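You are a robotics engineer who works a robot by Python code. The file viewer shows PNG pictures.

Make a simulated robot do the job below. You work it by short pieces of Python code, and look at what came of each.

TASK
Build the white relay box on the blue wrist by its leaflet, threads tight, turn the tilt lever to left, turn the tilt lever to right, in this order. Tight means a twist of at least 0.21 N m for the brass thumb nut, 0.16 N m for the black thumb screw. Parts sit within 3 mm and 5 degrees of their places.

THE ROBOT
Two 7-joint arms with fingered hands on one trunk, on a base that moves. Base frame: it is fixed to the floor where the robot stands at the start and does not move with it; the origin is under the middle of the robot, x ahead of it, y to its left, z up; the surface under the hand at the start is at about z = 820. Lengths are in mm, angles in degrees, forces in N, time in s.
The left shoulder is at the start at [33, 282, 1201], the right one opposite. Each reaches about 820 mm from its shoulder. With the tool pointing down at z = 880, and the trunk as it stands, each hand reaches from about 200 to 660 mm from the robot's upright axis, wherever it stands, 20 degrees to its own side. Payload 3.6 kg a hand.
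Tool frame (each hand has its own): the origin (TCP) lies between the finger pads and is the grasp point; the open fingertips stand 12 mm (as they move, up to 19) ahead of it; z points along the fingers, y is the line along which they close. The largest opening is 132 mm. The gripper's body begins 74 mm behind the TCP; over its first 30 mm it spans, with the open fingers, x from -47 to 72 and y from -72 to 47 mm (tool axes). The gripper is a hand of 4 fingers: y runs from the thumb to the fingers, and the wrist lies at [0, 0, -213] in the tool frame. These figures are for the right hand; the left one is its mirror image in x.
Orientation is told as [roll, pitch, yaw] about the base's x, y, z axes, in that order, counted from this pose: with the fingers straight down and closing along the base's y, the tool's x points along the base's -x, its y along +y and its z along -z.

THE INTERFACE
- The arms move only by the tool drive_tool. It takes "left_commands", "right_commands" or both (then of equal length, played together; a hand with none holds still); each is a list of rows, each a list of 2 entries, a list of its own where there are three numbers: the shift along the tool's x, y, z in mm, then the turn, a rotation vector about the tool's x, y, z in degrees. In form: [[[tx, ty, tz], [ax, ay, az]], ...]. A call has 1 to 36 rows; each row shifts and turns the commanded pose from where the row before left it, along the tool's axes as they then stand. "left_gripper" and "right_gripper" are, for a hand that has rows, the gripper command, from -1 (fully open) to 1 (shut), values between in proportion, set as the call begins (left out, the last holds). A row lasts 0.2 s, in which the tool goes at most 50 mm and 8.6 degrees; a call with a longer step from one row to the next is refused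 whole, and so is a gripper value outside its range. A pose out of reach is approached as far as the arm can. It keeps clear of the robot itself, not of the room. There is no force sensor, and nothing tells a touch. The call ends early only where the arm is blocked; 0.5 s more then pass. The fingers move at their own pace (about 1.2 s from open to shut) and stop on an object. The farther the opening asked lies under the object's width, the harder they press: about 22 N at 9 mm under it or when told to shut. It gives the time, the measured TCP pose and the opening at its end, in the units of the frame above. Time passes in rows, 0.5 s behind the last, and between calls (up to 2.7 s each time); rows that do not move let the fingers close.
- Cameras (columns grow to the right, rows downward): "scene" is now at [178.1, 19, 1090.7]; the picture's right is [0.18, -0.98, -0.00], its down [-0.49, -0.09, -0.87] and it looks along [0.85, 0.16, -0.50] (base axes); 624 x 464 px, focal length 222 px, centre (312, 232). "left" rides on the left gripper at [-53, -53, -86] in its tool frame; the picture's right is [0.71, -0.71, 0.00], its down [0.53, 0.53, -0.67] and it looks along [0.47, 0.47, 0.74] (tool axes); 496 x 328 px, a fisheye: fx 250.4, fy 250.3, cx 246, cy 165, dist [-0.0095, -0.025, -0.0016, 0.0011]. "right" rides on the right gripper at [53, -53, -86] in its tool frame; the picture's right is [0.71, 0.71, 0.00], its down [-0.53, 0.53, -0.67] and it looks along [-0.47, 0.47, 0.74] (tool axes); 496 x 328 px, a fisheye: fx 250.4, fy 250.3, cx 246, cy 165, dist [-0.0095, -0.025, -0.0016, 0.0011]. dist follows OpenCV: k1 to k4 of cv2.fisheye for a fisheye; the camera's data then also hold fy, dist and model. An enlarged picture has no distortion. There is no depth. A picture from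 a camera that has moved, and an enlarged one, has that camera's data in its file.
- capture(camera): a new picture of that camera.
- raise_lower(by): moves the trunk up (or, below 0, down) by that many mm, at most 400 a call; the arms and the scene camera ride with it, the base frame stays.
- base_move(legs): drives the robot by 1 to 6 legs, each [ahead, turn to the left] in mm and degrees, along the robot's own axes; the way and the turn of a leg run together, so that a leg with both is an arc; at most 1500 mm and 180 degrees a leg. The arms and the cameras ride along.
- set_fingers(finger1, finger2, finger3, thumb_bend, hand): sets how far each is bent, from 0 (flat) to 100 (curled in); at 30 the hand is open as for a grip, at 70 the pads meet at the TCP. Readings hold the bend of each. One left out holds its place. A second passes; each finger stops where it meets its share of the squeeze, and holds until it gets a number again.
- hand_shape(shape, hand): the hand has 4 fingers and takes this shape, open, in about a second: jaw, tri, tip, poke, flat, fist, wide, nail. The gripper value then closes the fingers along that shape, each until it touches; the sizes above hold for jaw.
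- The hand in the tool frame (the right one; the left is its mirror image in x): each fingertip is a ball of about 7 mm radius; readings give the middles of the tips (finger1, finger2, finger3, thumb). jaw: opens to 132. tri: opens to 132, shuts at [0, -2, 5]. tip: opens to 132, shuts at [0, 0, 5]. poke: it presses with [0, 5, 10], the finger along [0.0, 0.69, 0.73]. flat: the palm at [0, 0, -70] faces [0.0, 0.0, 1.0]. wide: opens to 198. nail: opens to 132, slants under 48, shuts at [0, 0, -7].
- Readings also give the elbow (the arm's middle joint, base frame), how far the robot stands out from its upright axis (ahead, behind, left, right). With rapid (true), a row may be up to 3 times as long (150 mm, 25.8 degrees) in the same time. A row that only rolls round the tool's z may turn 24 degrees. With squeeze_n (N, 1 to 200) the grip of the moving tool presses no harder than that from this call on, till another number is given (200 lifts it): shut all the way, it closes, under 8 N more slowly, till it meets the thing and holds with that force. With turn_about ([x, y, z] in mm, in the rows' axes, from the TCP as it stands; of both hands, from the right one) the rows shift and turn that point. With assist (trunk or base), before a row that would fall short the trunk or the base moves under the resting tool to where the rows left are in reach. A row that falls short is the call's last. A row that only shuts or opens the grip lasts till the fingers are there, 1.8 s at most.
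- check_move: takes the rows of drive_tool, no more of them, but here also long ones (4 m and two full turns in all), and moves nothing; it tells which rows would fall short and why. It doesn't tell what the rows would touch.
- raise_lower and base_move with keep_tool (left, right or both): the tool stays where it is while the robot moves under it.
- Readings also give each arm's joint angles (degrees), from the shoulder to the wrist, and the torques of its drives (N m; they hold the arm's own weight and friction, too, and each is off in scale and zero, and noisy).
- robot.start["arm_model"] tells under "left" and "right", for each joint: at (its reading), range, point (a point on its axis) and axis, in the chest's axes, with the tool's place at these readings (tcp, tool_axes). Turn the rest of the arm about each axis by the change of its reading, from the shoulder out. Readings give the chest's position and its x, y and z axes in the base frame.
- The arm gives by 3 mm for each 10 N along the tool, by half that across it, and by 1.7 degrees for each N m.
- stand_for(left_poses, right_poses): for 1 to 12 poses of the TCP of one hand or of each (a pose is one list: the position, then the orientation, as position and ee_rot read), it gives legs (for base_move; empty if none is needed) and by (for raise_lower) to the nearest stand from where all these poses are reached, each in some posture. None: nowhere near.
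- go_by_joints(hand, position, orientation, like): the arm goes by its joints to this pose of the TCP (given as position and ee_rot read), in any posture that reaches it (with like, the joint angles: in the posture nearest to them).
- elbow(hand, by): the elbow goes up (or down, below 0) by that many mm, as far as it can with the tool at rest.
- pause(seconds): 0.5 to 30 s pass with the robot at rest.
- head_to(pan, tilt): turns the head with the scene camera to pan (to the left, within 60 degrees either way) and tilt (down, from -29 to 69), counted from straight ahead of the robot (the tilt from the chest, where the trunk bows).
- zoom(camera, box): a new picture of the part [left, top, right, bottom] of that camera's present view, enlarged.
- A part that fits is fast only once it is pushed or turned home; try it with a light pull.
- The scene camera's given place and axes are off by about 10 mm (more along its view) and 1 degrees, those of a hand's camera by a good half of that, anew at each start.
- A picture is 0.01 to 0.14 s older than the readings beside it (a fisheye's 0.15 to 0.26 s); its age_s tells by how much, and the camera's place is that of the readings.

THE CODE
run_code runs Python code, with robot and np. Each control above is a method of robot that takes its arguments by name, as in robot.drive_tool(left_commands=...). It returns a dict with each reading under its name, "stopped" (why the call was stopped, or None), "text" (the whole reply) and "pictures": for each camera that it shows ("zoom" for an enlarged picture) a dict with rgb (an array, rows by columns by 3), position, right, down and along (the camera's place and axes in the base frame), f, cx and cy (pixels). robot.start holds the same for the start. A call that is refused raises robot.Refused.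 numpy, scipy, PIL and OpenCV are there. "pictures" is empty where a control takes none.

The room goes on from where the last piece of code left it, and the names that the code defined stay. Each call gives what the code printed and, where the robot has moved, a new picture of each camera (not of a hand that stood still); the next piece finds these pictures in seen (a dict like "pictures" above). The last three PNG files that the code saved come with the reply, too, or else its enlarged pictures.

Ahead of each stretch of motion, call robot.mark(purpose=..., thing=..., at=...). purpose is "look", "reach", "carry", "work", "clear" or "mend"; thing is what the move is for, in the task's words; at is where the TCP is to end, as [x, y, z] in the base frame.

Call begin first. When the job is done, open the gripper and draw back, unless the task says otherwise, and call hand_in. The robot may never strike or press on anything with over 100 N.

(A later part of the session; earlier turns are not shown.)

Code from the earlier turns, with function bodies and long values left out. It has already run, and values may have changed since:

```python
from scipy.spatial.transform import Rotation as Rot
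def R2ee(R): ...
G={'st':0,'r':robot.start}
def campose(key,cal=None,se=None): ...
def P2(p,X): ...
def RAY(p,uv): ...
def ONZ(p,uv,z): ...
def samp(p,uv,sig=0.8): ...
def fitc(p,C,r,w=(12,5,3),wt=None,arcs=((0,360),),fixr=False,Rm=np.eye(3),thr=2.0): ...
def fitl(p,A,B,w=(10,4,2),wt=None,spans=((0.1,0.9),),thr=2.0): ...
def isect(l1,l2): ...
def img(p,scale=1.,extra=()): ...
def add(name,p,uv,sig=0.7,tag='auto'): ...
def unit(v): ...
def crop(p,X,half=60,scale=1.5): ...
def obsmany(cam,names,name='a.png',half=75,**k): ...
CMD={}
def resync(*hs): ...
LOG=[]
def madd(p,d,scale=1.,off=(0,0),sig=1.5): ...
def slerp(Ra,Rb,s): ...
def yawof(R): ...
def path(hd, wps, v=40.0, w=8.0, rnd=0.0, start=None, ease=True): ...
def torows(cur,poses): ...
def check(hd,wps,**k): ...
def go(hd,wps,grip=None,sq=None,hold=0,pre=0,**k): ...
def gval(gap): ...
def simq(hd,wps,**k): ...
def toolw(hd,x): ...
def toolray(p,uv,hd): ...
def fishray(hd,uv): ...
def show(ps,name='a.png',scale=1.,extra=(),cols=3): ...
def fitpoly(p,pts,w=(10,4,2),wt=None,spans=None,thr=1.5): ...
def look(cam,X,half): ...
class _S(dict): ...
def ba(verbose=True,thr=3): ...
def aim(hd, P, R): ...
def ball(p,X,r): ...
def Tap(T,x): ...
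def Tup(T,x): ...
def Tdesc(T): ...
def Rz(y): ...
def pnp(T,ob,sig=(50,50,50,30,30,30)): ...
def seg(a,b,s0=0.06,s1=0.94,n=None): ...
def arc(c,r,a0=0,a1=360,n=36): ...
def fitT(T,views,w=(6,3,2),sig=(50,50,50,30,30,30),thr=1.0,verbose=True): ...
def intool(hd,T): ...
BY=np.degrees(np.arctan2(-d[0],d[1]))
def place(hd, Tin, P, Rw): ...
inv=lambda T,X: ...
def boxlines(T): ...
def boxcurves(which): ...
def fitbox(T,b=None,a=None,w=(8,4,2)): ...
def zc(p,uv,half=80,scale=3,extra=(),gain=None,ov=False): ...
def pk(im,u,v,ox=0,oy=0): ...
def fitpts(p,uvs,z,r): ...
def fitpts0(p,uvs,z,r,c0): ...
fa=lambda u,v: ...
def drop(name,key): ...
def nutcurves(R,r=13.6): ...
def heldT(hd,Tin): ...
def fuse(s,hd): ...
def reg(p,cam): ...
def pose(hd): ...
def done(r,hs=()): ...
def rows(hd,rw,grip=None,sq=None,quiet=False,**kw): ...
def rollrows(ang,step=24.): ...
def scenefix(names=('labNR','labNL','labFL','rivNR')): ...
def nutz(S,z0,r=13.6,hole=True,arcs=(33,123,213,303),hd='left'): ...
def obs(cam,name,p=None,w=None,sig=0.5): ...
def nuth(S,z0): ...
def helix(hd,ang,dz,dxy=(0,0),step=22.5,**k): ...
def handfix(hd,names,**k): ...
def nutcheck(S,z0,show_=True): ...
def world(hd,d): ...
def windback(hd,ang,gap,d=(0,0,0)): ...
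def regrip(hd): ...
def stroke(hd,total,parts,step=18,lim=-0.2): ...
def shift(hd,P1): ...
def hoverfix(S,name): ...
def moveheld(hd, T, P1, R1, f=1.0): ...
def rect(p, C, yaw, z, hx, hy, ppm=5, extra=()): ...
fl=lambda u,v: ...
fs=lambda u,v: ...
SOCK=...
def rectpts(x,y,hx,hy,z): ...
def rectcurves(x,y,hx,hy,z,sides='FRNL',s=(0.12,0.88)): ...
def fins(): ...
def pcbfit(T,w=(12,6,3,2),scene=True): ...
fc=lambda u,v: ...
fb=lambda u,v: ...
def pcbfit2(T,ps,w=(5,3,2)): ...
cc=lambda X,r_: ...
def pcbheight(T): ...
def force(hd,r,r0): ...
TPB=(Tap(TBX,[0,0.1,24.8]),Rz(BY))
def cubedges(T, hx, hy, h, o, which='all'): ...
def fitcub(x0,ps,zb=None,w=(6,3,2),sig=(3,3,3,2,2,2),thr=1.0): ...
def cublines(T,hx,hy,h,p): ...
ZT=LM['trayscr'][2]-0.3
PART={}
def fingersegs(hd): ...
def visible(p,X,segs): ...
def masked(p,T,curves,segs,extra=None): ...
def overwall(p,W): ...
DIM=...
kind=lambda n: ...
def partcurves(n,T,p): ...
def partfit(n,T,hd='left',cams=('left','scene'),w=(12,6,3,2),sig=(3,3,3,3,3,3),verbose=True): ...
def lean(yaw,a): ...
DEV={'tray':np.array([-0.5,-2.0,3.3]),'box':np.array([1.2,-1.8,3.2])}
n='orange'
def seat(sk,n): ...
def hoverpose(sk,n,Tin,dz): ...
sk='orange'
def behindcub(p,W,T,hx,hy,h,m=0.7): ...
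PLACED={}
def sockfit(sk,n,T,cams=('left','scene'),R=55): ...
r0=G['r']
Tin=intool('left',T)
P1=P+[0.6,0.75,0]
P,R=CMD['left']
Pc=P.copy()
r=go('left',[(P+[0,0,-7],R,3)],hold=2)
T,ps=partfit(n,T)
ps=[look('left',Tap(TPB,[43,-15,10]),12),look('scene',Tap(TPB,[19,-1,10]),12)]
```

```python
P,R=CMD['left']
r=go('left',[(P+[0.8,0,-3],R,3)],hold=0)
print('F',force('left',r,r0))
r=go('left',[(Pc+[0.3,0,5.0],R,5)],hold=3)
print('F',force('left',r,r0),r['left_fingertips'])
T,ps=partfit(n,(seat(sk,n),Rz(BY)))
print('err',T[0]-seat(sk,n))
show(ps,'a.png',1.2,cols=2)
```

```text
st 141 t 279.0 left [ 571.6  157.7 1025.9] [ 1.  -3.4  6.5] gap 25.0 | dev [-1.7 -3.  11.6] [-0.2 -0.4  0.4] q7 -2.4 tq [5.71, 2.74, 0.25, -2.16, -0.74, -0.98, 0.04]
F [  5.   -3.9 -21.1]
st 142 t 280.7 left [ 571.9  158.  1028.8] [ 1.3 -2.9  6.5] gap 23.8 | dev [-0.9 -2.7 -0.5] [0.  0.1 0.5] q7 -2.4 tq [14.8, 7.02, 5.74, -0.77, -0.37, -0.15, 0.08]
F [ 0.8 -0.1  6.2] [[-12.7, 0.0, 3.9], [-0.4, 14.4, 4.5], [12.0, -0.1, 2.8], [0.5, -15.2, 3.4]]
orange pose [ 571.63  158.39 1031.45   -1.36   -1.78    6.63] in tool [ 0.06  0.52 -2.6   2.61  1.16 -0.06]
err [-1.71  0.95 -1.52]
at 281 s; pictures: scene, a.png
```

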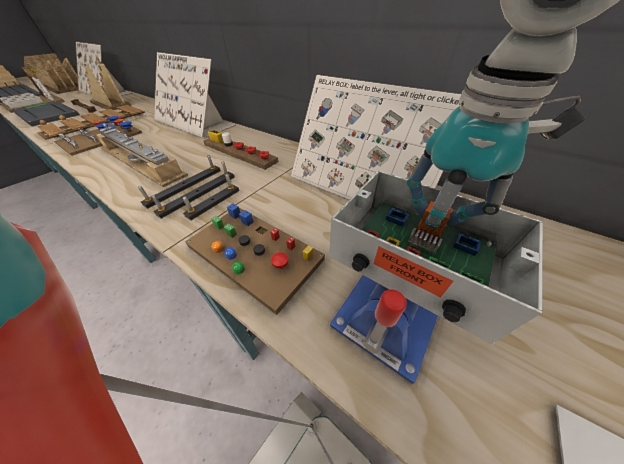

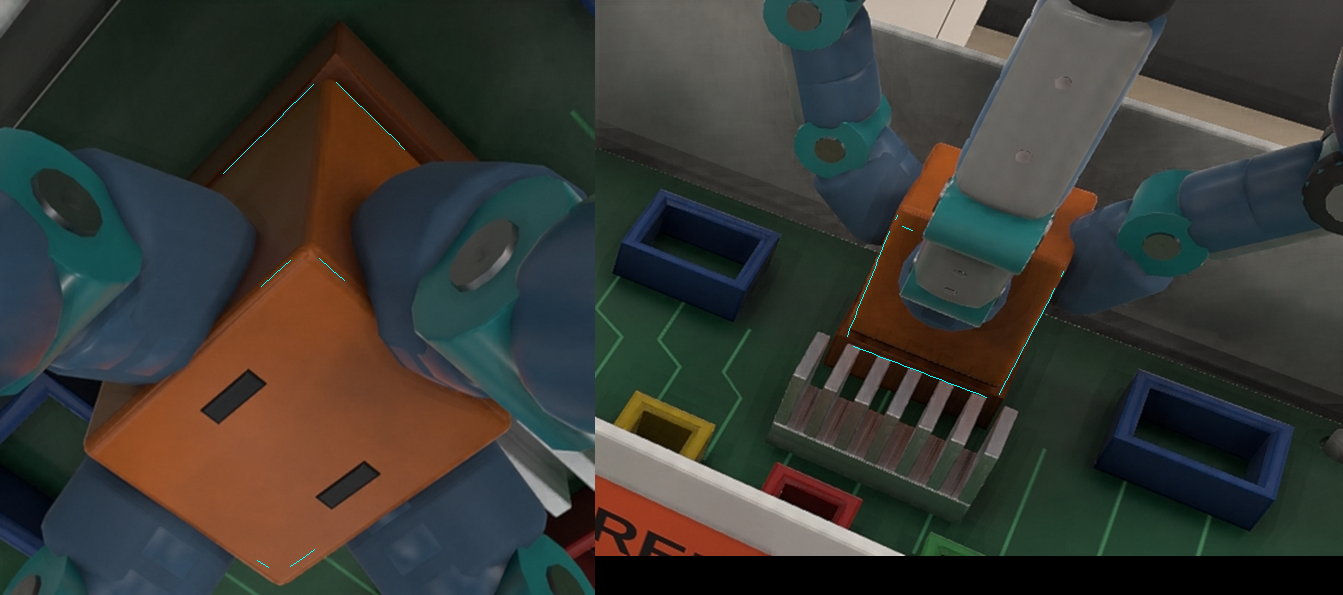

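```python
PLACED['orange']='orange'
robot.mark(purpose='clear',thing='orange relay',at=[570,160,1075])
r=done(robot.set_fingers(finger1=62,finger2=59,finger3=60,thumb_bend=59,hand='left'),['left']);print(r['left_fingertips'])
P,R=CMD['left']
r=go('left',[(P+[-1,0,32],R)],v=16)
def grippose(n,ln,dz=-1.0):
    x=PART[n];P=np.array([x[0],x[1],x[2]+dz]);R=lean(BY-0.5,ln)
    # the tips (5 ahead of the TCP) centred on the part
    P[:2]-=(R@[0,0,5.])[:2];return P-DEV['tray'],R
DEV['tray']=np.array([-1.3,-2.2,3.3]);DEV['box']=np.array([0.2,-1.9,3.5])
n='blue1';Pg,Rg=grippose(n,-6.5,-0.5)
robot.mark(purpose='reach',thing='blue relay',at=list(map(float,Pg+DEV['tray'])))
P,R=CMD['left']
wps=[([P[0]-8,P[1]+40,1075],R),([525,340,1070],Rg),(Pg+[0,-6,55],Rg),(Pg+[0,0,22],Rg,25),(Pg,Rg,12)]
r=go('left',wps,grip=gval(33),rnd=1.0,hold=3)
T,ps=partfit(n,(PART[n][:3],Rz(PART[n][3])))
print(r['left_fingertips'])
To,po=partfit('orange',(seat('orange','orange'),Rz(BY)),cams=('scene',),sig=(1,1,1,1,1,1));print(To[0]-seat('orange','orange'))
show(ps+po,'a.png',1.0)
```

```text
st 143 t 282.0 left [ 573.1  158.1 1035.1] [ 1.1 -3.6  6.5] gap 16.1 | dev [ 0.3 -2.6  5.8] [-0.  -0.6  0.4] q7 -1.9 tq [9.26, 3.77, 2.72, -0.01, 0.08, -0.33, 0.12]
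[[-19.8, 0.0, 4.2], [0.3, 25.8, 5.0], [23.8, 0.1, 5.2], [0.6, -24.4, 4.8]]
st 144 t 283.3 left [ 572.1  158.6 1063.6] [ 1.2 -3.   6.5] gap 16.5 | dev [ 0.3 -2.1  2.3] [-0.   0.   0.4] q7 -2.7 tq [12.13, 5.03, 4.08, -1.08, -0.12, 0.06, 0.09]
st 145 t 287.3 left [486.7 531.4 868.8] [ 0.4 -6.6  6.5] gap 32.6 | dev [-0.  -4.5  3.6] [ 0.4 -0.   0.3] q7 -30.1 tq [6.9, 8.81, 1.84, -0.98, -0.3, 0.38, 0.18]
blue1 pose [485.65 531.81 869.71   0.1   -0.71   6.25] in tool [ 0.91  0.51 -1.    0.38  5.84  0.34]
[[-22.8, 0.1, 4.6], [0.1, 20.8, 5.2], [24.3, 0.3, 5.8], [-0.1, -23.4, 6.0]]
orange pose [ 572.73  156.89 1033.55    1.4    -1.03    6.07] in tool [ -61.32 -380.65 -161.76   -0.89    5.52    0.51]
[-0.6  -0.55  0.58]
at 287 s; pictures: scene, left, a.png
```

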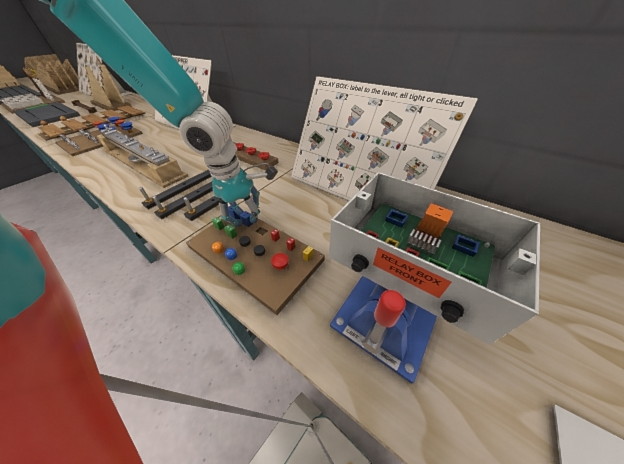

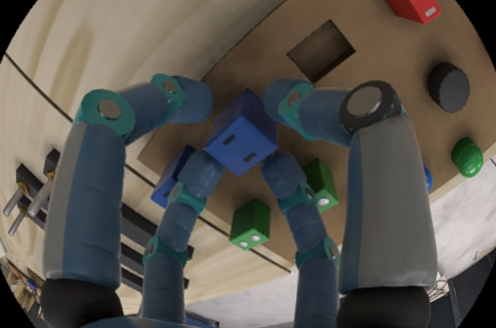

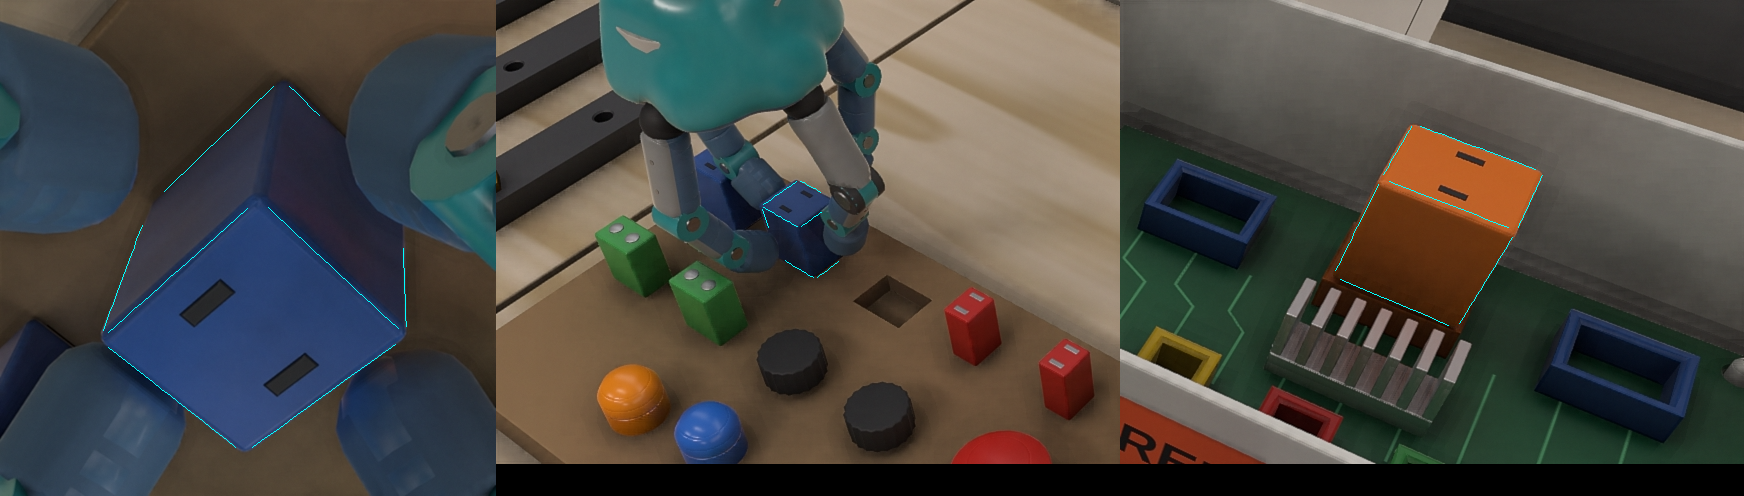

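```python
def pickcarry(n,sk,T,corr=(0,0,0),dz=17):
    P,R=CMD['left']
    r=go('left',[(P+corr,R)] if np.any(corr) else [],grip=1,hold=1)
    print(r['left_fingertips'],r['left_bend'])
    robot.mark(purpose='carry',thing=NAME[kind(n)],at=list(map(float,seat(sk,n))))
    Tin=intool('left',T);Tin=(np.array([0,0,Tin[0][2]])-Tin[1]@[0,0,-5.]*[1,1,0],Tin[1])
    Ph,Rh=hoverpose(sk,n,Tin,dz);P,R=CMD['left']
    mid=[(P[0]+Ph[0])/2,min(P[1]-30,340),1092]
    wps=[(P+[0,0,14],R,8),(P+[1,-3,55],R),(mid,Rh),([Ph[0],Ph[1]+8,1092],Rh),(Ph,Rh,20)]
    r=go('left',wps,rnd=1.0,hold=3)
    T,ps=partfit(n,heldT('left',Tin));Ts,pv=sockfit(sk,n,T)
    return T,Ts,ps,pv
NAME={'blue':'blue relay','orange':'orange relay','red':'red fuse','yellow':'yellow fuse','green':'green terminal block'}
sk='blueR'
T,Ts,ps,pv=pickcarry(n,sk,T,corr=np.array([-0.3,0.3,0]))
print(G['r']['left_fingertips'])
show(ps+pv,'a.png',1.0,cols=3)
```

```text
st 146 t 288.6 left [483.7 535.4 867.9] [ 0.1 -6.4  6.6] gap 19.0 | dev [-2.8 -0.8  2.6] [0.1 0.1 0.4] q7 -30.7 tq [8.02, 8.5, 2.41, -0.84, -0.17, -0.09, 0.07]
[[-14.1, 0.6, 4.7], [0.5, 14.8, 5.1], [14.8, -0.5, 4.8], [-0.7, -17.5, 4.7]] [66.0, 66.0, 65.0, 63.0]
st 147 t 293.5 left [ 579.6  110.8 1045.4] [ 0.1 -5.4  7. ] gap 19.1 | dev [ 1.2 -1.4  2.8] [0.  0.3 0.3] q7 0.9 tq [12.16, 6.17, 4.17, -0.85, -0.19, -0.08, 0.15]
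blue1 pose [ 579.4   110.02 1047.39    1.05   -2.84    6.93] in tool [ 0.1  -0.8  -2.04 -0.96  2.59  0.1 ]
socket shift [-0.51  0.54  1.42] part-socket [ 2.58 -0.07 10.25]
[[-14.1, 0.6, 4.7], [0.5, 14.8, 5.1], [14.8, -0.5, 4.8], [-0.7, -17.5, 4.7]]
at 294 s; pictures: scene, left, a.png
```

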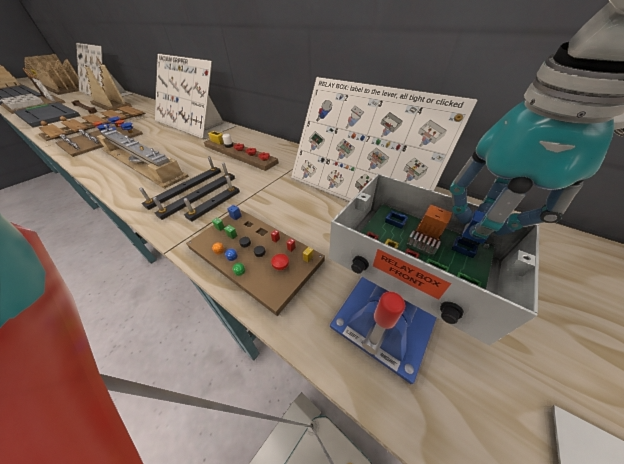

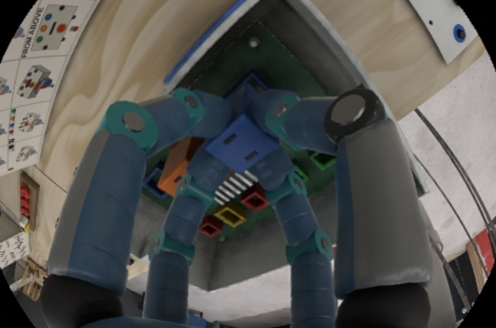

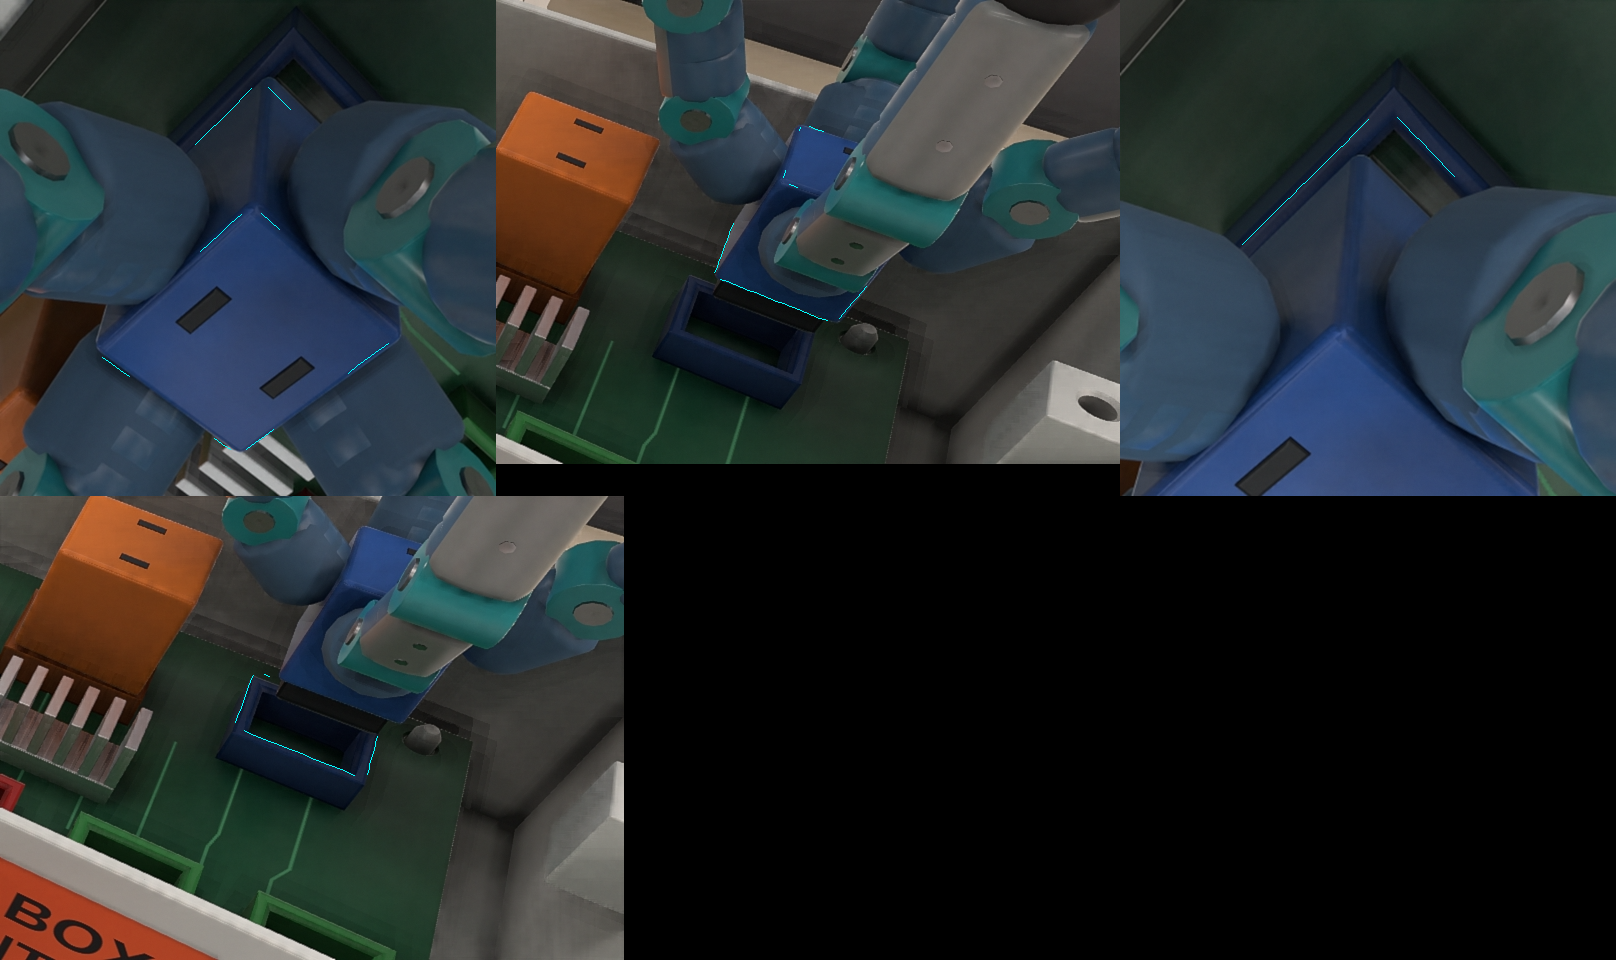

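```python
def sockfit(sk,n,T,cams=('left','scene'),R=55,w=(5,3,2)):
    segs=fingersegs('left');x0,y0=SOCK[sk][:2];hx,hy,hh=DIM[kind(n)];views=[]
    blocks=[(T,hx,hy,hh),(T,hx-1.5,hy-1.5,hh+8),((Tap(TPB,[-1.9,0,19.8]),TPB[1]),7,18,19.8)]+[((seat(k,m),TPB[1]),)+DIM[kind(m)] for k,m in PLACED.items()]
    def ex(p,W):
        ok=overwall(p,W)
        for b in blocks: ok&=~behindcub(p,W,*b)
        return ok
    T0=(Tap(TPB,[x0,y0,10]),TPB[1])
    for c in cams:
        for k,(x,y,a,b) in SOCK.items():
            if k in PLACED or np.hypot(x-x0,y-y0)>R: continue
            try: p=look(c,Tap(TPB,[x,y,10]),24)
            except ValueError: continue
            oc=inv(TPB,campose(p['key'])[1]);cv=[]
            # silhouette edges only: the foot line on the sides that face the camera, the top line on the others
            for s,f in zip('FRNL',(oc[0]>x+a,oc[1]<y-b,oc[0]<x-a,oc[1]>y+b)): cv+=rectcurves(x-x0,y-y0,a,b,-10 if f else 0,sides=s,s=(0.08,0.92))
            m=masked(p,T0,cv,segs,ex)
            if m: views.append((p,m))
    Ts=fitT(T0,views,w=w,sig=(1.5,1.5,0.1,0.05,0.05,0.1),thr=0.4,verbose=False)
    print('socket shift',np.round(Ts[0]-T0[0],2),'part-socket',np.round(Tap(T,[0,0,-hh-5])-Ts[0],2))
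    return Ts,[v[0] for v in views]
ims=obsmany('scene',('labNR','labNL','labFL','rivNR','lugL'),w=(8,4,2));ba(False)
T,ps=partfit(n,T)
for c in('left','scene'): sockfit(sk,n,T,cams=(c,),w=(9,4,2))
Ts,pv=sockfit(sk,n,T,w=(9,4,2))
show(ps+pv,'a.png',1.2,cols=2)
```

```text
blue1 pose [ 579.43  110.03 1047.49    1.18   -2.86    6.78] in tool [ 0.06 -0.79 -2.14 -1.08  2.57  0.24]
socket shift [-0.57 -0.57 -0.  ] part-socket [ 2.68  1.12 11.77]
socket shift [ 0.79  0.34 -0.  ] part-socket [ 1.32  0.21 11.77]
socket shift [-0.57 -0.57 -0.01] part-socket [ 2.68  1.12 11.78]
at 294 s; pictures: a.png
```

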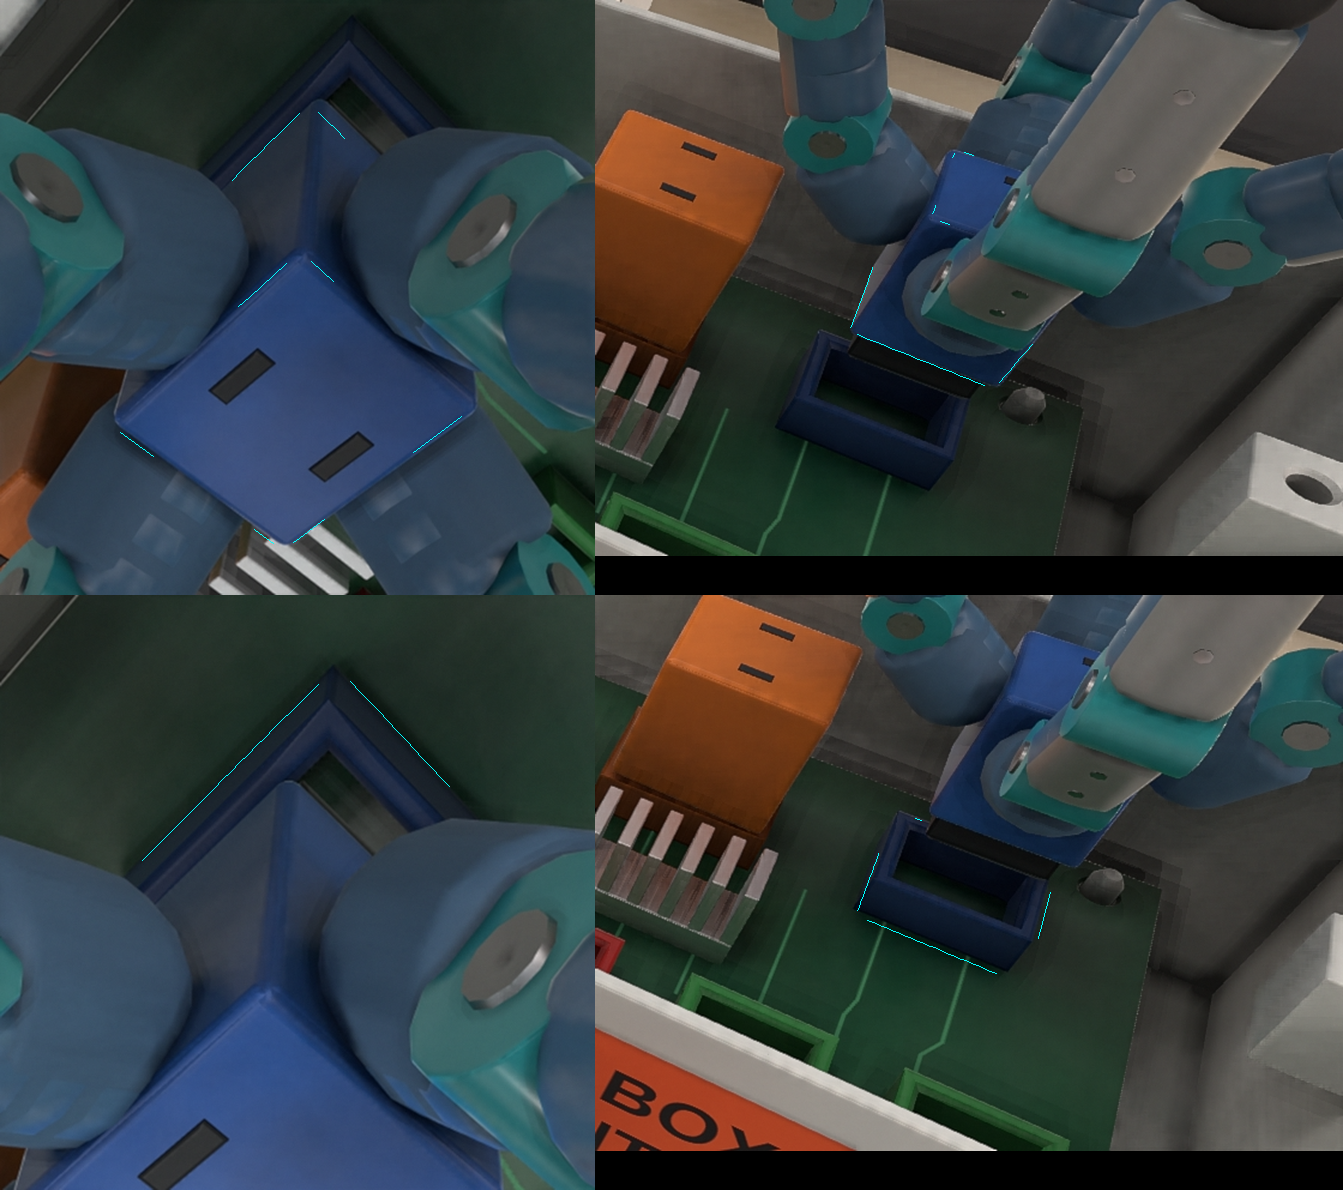

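```python
def insert(n,sk,T,off,f=0.5,dzs=-1.0):
    hh=DIM[kind(n)][2];foot=Tap(T,[0,0,-hh-5]);Tf=(foot,T[1]);G['r0']=G['r']
    P1,R1=moveheld('left',Tf,foot-[off[0],off[1],0],Rz(BY),f);Tin=intool('left',T)
    d=T[0][2]-seat(sk,n)[2]-dzs
    r=go('left',[(P1+[0,0,-(d-12)],R1,5),(P1+[0,0,-d-0.5],R1,4)],hold=3)
    print('F',force('left',r,G['r0']))
    T,ps=partfit(n,heldT('left',Tin));e=T[0]-seat(sk,n);print('err',e);return T,ps,e
def presspull(n,sk,T,d=9.5,up=4.5,dxy=(0,0)):
    robot.mark(purpose='work',thing=NAME[kind(n)],at=list(map(float,seat(sk,n)-[0,0,5])))
    P,R=CMD['left']
    r=go('left',[(P+[dxy[0],dxy[1],-d],R,3)],hold=1);print('F',force('left',r,G['r0']))
    r=go('left',[(P+[0,0,up],R,5)],hold=3);print('F',force('left',r,G['r0']),r['left_fingertips'])
    T,ps=partfit(n,(T[0]*[1,1,0]+[0,0,pose('left')[0][2]+2],T[1]));e=T[0]-seat(sk,n);print('err',e);return T,ps,e
T,ps,e=insert(n,sk,T,(2.0,0.6))
if e[2]<2.0:
    T,ps2,e=presspull(n,sk,T);ps+=ps2
show(ps,'a.png',1.0,cols=2)
```

```text
st 148 t 295.8 left [ 578.   110.5 1033.3] [-0.3 -4.5  7. ] gap 18.7 | dev [ 0.9 -1.6  9. ] [ 0.3 -0.2  0.3] q7 0.0 tq [8.39, 2.39, 2.32, -0.4, 0.01, -0.8, 0.16]
F [ -0.   -4.2 -11.4]
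blue1 pose [ 577.63  109.26 1035.8     2.41   -2.41    7.09] in tool [ 0.33 -1.18 -2.51 -2.7   2.1  -0.07]
err [-1.3  -1.11  5.04]
at 296 s; pictures: scene, left, a.png
```

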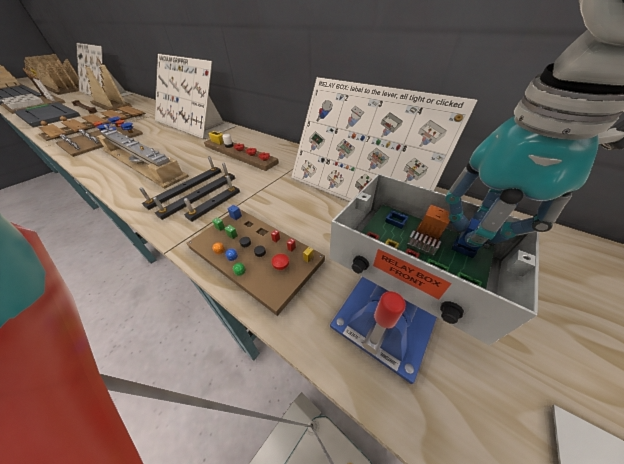

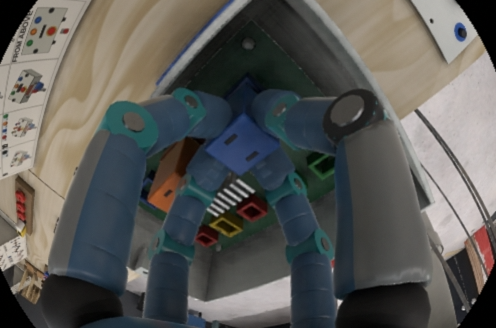

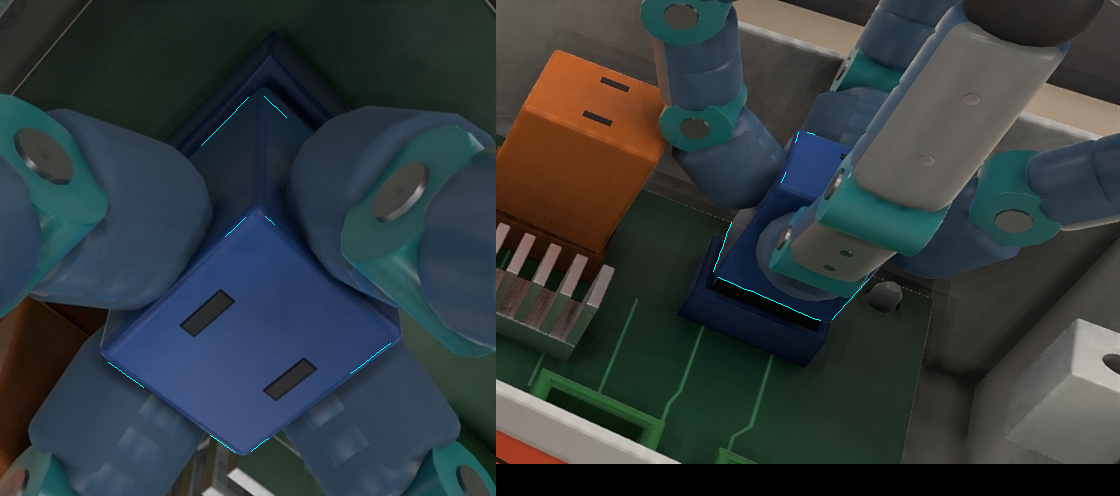

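```python
x,y,hx,hy=SOCK[sk]
p1=look('scene',Tap(TPB,[x-8,y,10]),10);p2=look('left',Tap(TPB,[x+9,y-11,10]),8)
show([zc(p1,P2(p1,Tap(TPB,[x-8,y,12])),130,3.4,gain=(1,80)),zc(p2,P2(p2,Tap(TPB,[x+9,y-11,10])),200,2.2,gain=(1,95))],'a.png',cols=2)
```

```text
at 296 s; pictures: a.png
```

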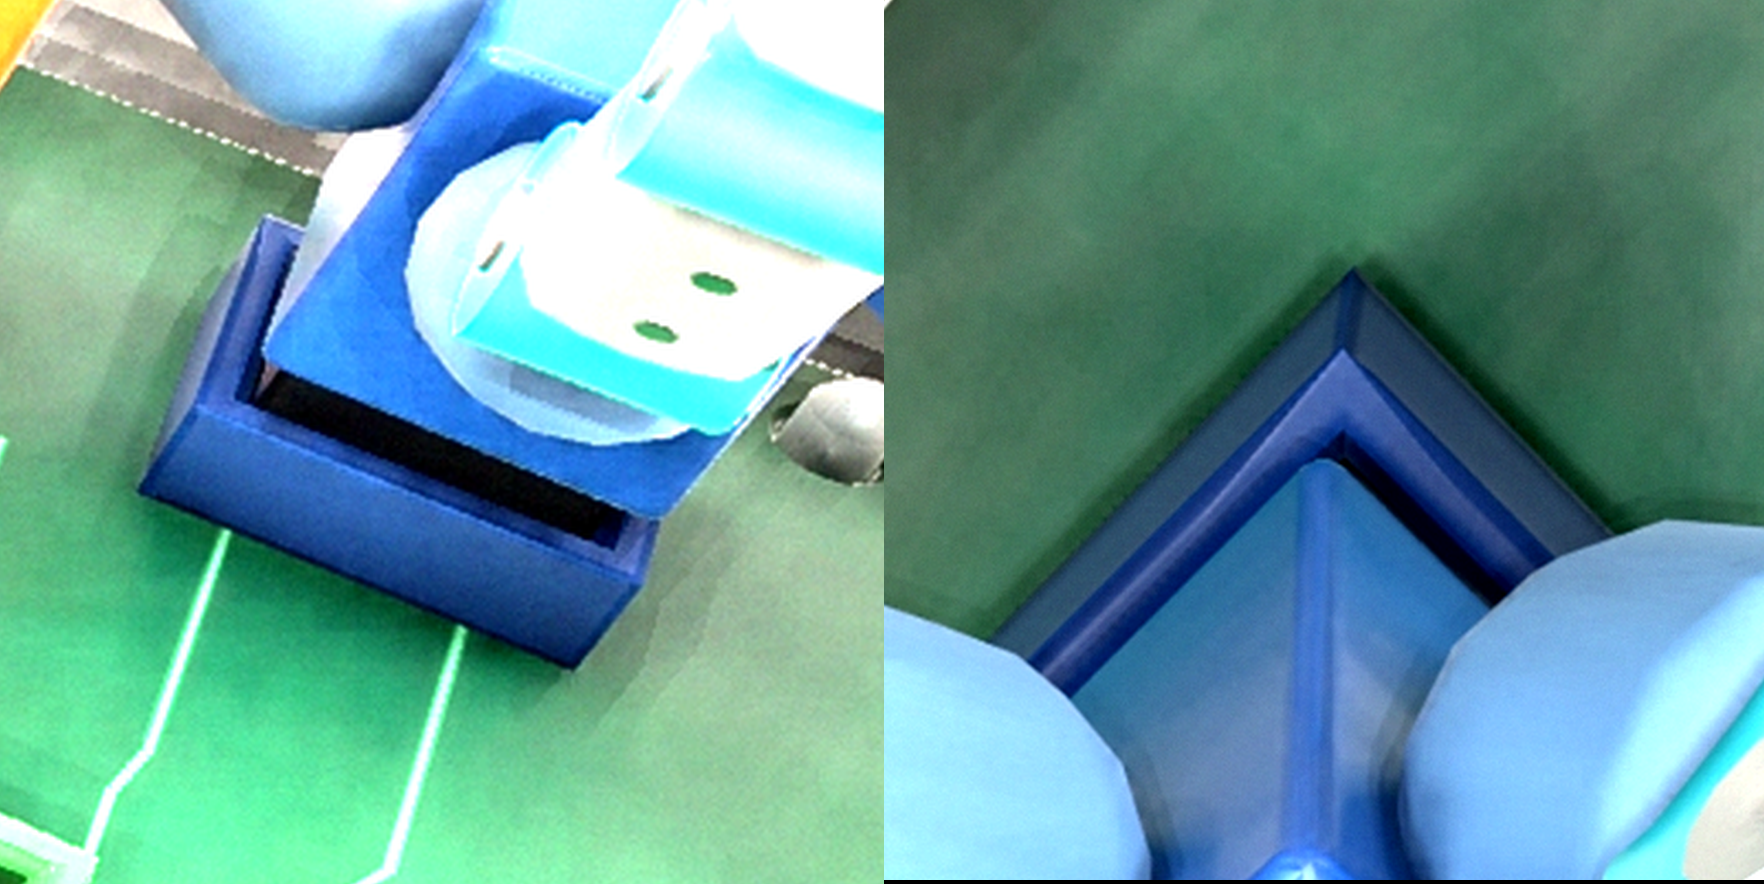

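```python
i1=zc(p1,P2(p1,Tap(TPB,[x-8,y,12])),130,3.4);i2=zc(p2,P2(p2,Tap(TPB,[x+9,y-11,10])),200,2.2)
z0=TPB[0][2];B=lambda X:np.round(inv((Tap(TPB,[x,y,0]),TPB[1]),X),2)
for h in(8,8.5,9,10): print(h,'top corner',B(ONZ(p2,pk(i2,1343,349,884),z0+h)),'scene NL',B(ONZ(p1,pk(i1,200,405),z0+h)),'NR',B(ONZ(p1,pk(i1,641,583),z0+h)),'FL',B(ONZ(p1,pk(i1,264,214),z0+h)))
print('foot corner',B(ONZ(p2,pk(i2,1354,269,884),z0)),'scene NL',B(ONZ(p1,pk(i1,139,492),z0)),'NR',B(ONZ(p1,pk(i1,575,668),z0)))
c=isect((pk(i2,1075,693,884),pk(i2,1300,466,884)),(pk(i2,1345,468,884),pk(i2,1490,605,884)))
for h in(13,14,15,16): print(h,'body FR',B(ONZ(p2,c,z0+h)),'scene NL',B(ONZ(p1,pk(i1,259,362),z0+h)),'NR',B(ONZ(p1,pk(i1,665,521),z0+h)))
print('inner',B(ONZ(p2,pk(i2,1341,432,884),z0+8)))
for h in(6,7,8,9): print(h,'foot NL',B(ONZ(p1,pk(i1,255,405),z0+h)),'NR',B(ONZ(p1,pk(i1,598,540),z0+h)))
pb=look('scene',Tap(TPB,[30.9,47.5,5]),14);ib=zc(pb,P2(pb,Tap(TPB,[30.9,47.5,5])),110,4,gain=(1,97));show([ib])
```

```text
8 top corner [ 10.45 -13.24   8.  ] scene NL [-8.56 12.97  8.  ] NR [ -8.65 -13.35   8.  ] FL [12.89 13.36  8.  ]
8.5 top corner [ 10.55 -13.38   8.5 ] scene NL [-9.15 13.05  8.5 ] NR [ -9.25 -13.21   8.5 ] FL [12.24 13.43  8.5 ]
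9 top corner [ 10.65 -13.52   9.  ] scene NL [-9.75 13.13  9.  ] NR [ -9.85 -13.08   9.  ] FL [11.6  13.51  9.  ]
10 top corner [ 10.86 -13.81  10.  ] scene NL [-10.94  13.29  10.  ] NR [-11.04 -12.81  10.  ] FL [10.31 13.66 10.  ]
foot corner [ 10.6 -13.4   0. ] scene NL [-9.79 13.31  0.  ] NR [ -9.5  -13.24   0.  ]
13 body FR [  9.68 -11.73  13.  ] scene NL [-8.27 11.46 13.  ] NR [ -8.12 -12.36  13.  ]
14 body FR [  9.9  -12.04  14.  ] scene NL [-9.49 11.63 14.  ] NR [ -9.35 -12.09  14.  ]
15 body FR [ 10.12 -12.35  15.  ] scene NL [-10.71  11.79  15.  ] NR [-10.57 -11.82  15.  ]
16 body FR [ 10.35 -12.66  16.  ] scene NL [-11.93  11.96  16.  ] NR [-11.79 -11.55  16.  ]
inner [  8.38 -11.06   8.  ]
6 foot NL [-4.05  9.67  6.  ] NR [ -3.87 -11.01   6.  ]
7 foot NL [-5.26  9.84  7.  ] NR [ -5.07 -10.75   7.  ]
8 foot NL [-6.46 10.01  8.  ] NR [ -6.28 -10.49   8.  ]
9 foot NL [-7.66 10.18  9.  ] NR [ -7.48 -10.23   9.  ]
at 296 s; pictures: a.png
```

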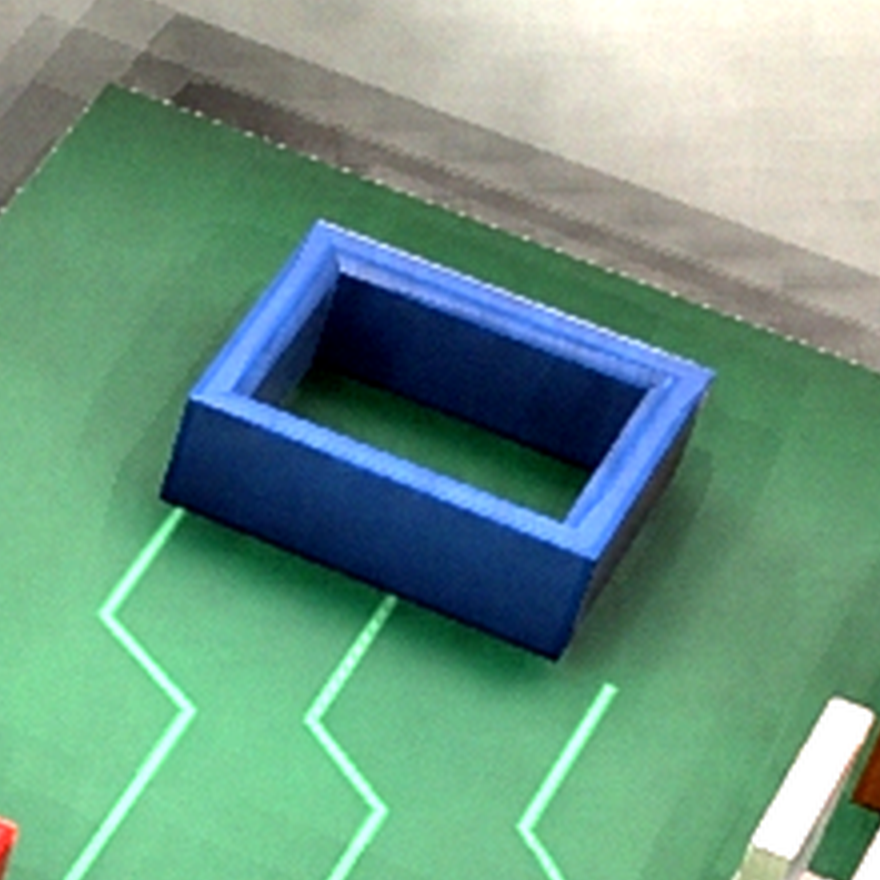

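```python
ph=pv[1];ih=zc(ph,P2(ph,Tap(TPB,[x-8,y,21])),90,5,gain=(0.5,60))
pt=look('scene',[485.6,532,840],16);it=zc(pt,P2(pt,[485.6,532,840]),70,6,gain=(1,99))
show([ih,it],cols=2)
print(r['left_fingertips'],G['r']['left_bend'])
```

```text
[[-22.8, 0.1, 4.6], [0.1, 20.8, 5.2], [24.3, 0.3, 5.8], [-0.1, -23.4, 6.0]] [67.0, 66.0, 66.0, 63.0]
at 296 s; pictures: a.png
```

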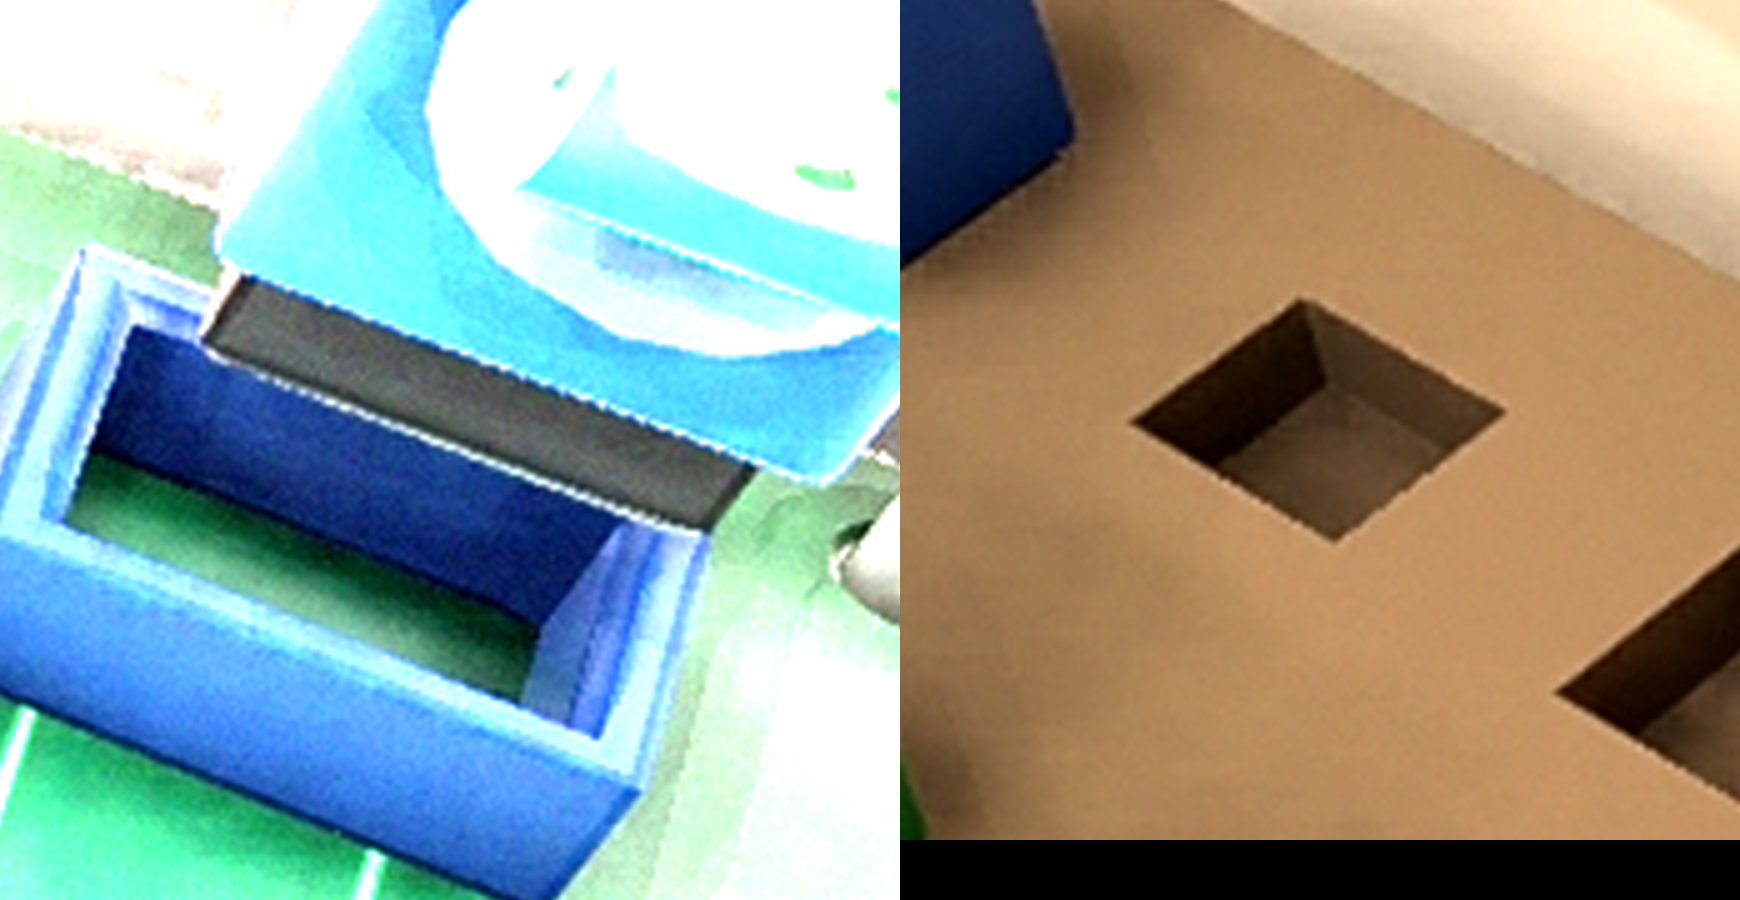

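```python
Th=(np.array([579.43,110.03,1047.49]),Rot.from_euler('xyz',[1.18,-2.86,6.78],degrees=True).as_matrix())
def onplane(p,uv,T,ax,val):
    o,d=RAY(p,uv);o=inv(T,o);d=T[1].T@d;return np.round(o+d*(val-o[ax])/d[ax],2)
for xx in(-7,-7.5,-8,-8.5): print(xx,onplane(ph,pk(ih,203,347),Th,0,xx),onplane(ph,pk(ih,708,533),Th,0,xx))
print('body',onplane(ph,pk(ih,215,262),Th,0,-10.2),onplane(ph,pk(ih,835,492),Th,0,-10.2))
c=[ONZ(pt,pk(it,u,v,900),ZT) for u,v in((1130,422),(1303,298),(1506,411),(1336,544))];print(np.round(c,1),[round(float(np.linalg.norm(c[i]-c[i-1])),1) for i in range(4)],np.mean(c,0))
Th2=(c[1],Rz(BY));print('depth',onplane(pt,pk(it,1328,383,900),Th2,0,0))
for nm,uv in(('inner FL',(131,326)),('chamfer FL',(122,293)),('floor FL',(90,451)),('NL in',(48,520)),('NR in',(600,742))): print(nm,[B(ONZ(ph,pk(ih,*uv),z0+h)) for h in(0,7.5,9)])
```

```text
-7 [ -7.     9.17 -36.85] [ -7.   -10.51 -35.97]
-7.5 [ -7.5    9.25 -36.42] [ -7.5  -10.39 -35.54]
-8 [ -8.     9.33 -35.98] [ -8.   -10.27 -35.11]
-8.5 [ -8.5    9.41 -35.55] [ -8.5  -10.15 -34.67]
body [-10.2   11.26 -29.39] [-10.2  -12.32 -28.59]
[[476.3 542.9 839.9]
 [492.7 544.6 839.9]
 [495.3 523.5 839.9]
 [478.7 521.3 839.9]] [21.8, 16.4, 21.2, 16.7] [485.76 533.05 839.91]
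depth [ 0.    0.   -8.49]
inner FL [array([18.72,  9.24,  0.  ]), array([ 9.23, 10.48,  7.5 ]), array([ 7.33, 10.73,  9.  ])]
chamfer FL [array([20.84, 10.06,  0.  ]), array([11.28, 11.28,  7.5 ]), array([ 9.36, 11.52,  9.  ])]
floor FL [array([8.87, 9.08, 0.  ]), array([-0.31, 10.32,  7.5 ]), array([-2.15, 10.57,  9.  ])]
NL in [array([3.06, 9.72, 0.  ]), array([-5.94, 10.95,  7.5 ]), array([-7.74, 11.2 ,  9.  ])]
NR in [array([  2.99, -13.51,   0.  ]), array([ -6.01, -11.55,   7.5 ]), array([ -7.81, -11.16,   9.  ])]
at 296 s; pictures: none, as the robot has not moved
```

```python
P,R=CMD['left'];hh=DIM[kind(n)][2];foot=Tap(T,[0,0,-hh-7])
P1,R1=moveheld('left',(foot,T[1]),foot,Rz(BY),0.6);print(P1-P,R2ee(R1))
wps=[(P1+[0,0,5.5],R1,3)]+[(P1+[0.8*np.cos(a),0.8*np.sin(a),z],R1,1.2) for a,z in zip(np.radians([270,180,90,0,270]),(4.8,4.2,3.6,3.0,2.4))]+[(P1+[0,0,0.5],R1,2)]
r=go('left',wps,hold=3);print('F',force('left',r,G['r0']))
T,ps=partfit(n,T);e=T[0]-seat(sk,n);print('err',e)
show(ps,'a.png',1.0,cols=2)
```

```text
[0.74 0.94 0.01] [-2.03 -2.82  6.6 ]
st 149 t 298.9 left [ 578.8  111.1 1033. ] [-1.5 -3.2  7. ] gap 18.7 | dev [ 0.9 -1.9  8.2] [ 0.6 -0.3  0.4] q7 -2.1 tq [8.04, 2.77, 1.81, 0.04, -0.02, -0.85, 0.18]
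F [  0.   -4.2 -12.4]
blue1 pose [ 578.72  109.42 1035.77    2.31   -0.85    6.42] in tool [ 0.12 -1.71 -2.71 -3.76  2.35  0.5 ]
err [-0.21 -0.95  5.  ]
at 299 s; pictures: scene, a.png
```

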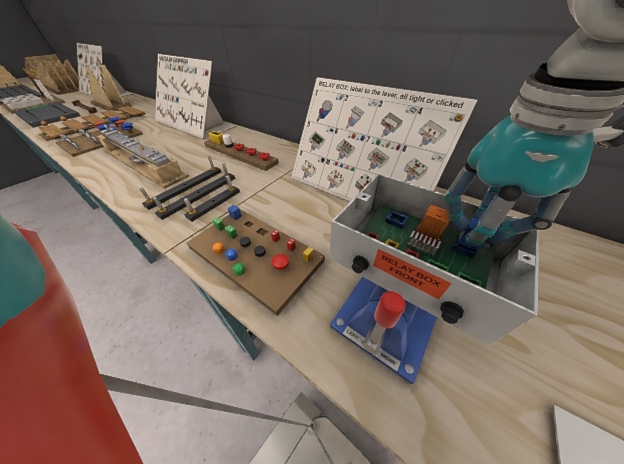

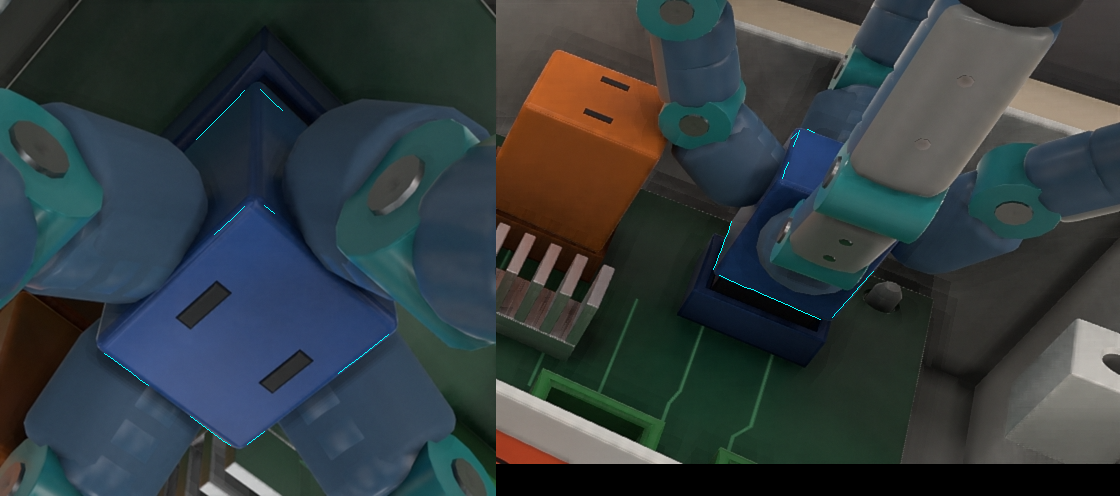

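```python
robot.mark(purpose='mend',thing='blue relay',at=[579,110,1030])
P,R=CMD['left']
r=go('left',[(P+[0,0,7],R,4),(P+[0,-0.7,8],R,2)],hold=3);print('F',force('left',r,G['r0']),r['left_fingertips'])
T,ps=partfit(n,(T[0]+[0,0,2],T[1]));e=T[0]-seat(sk,n);print('err',e,'foot',B(Tap(T,[0,0,-36])))
p1=look('scene',Tap(TPB,[x-8,y,10]),10);p2=look('left',Tap(TPB,[x+9,y-11,10]),8)
i1=zc(p1,P2(p1,Tap(TPB,[x-8,y,12])),130,3.4,gain=(1,70));i2=zc(p2,P2(p2,Tap(TPB,[x+9,y-11,10])),200,2.2,gain=(1,95))
show([i1,i2],'a.png',cols=2)
```

```text
st 150 t 300.8 left [ 577.9  110.9 1035.3] [-2. -3.  7.] gap 18.2 | dev [ 0.  -1.4  2.5] [ 0.1 -0.2  0.4] q7 -2.0 tq [12.53, 4.6, 4.64, -0.79, -0.26, -0.74, 0.13]
F [ 0.8 -3.3 -1.3] [[-14.3, 0.4, 4.0], [0.5, 14.8, 5.1], [13.8, 0.5, 4.9], [-0.7, -17.5, 4.7]]
blue1 pose [ 578.09  109.71 1038.17    1.84   -0.92    6.43] in tool [-0.14 -1.34 -2.78 -3.77  2.1   0.51]
err [-0.84 -0.67  7.4 ] foot [-0.33  0.59 10.52]
at 301 s; pictures: scene, a.png
```

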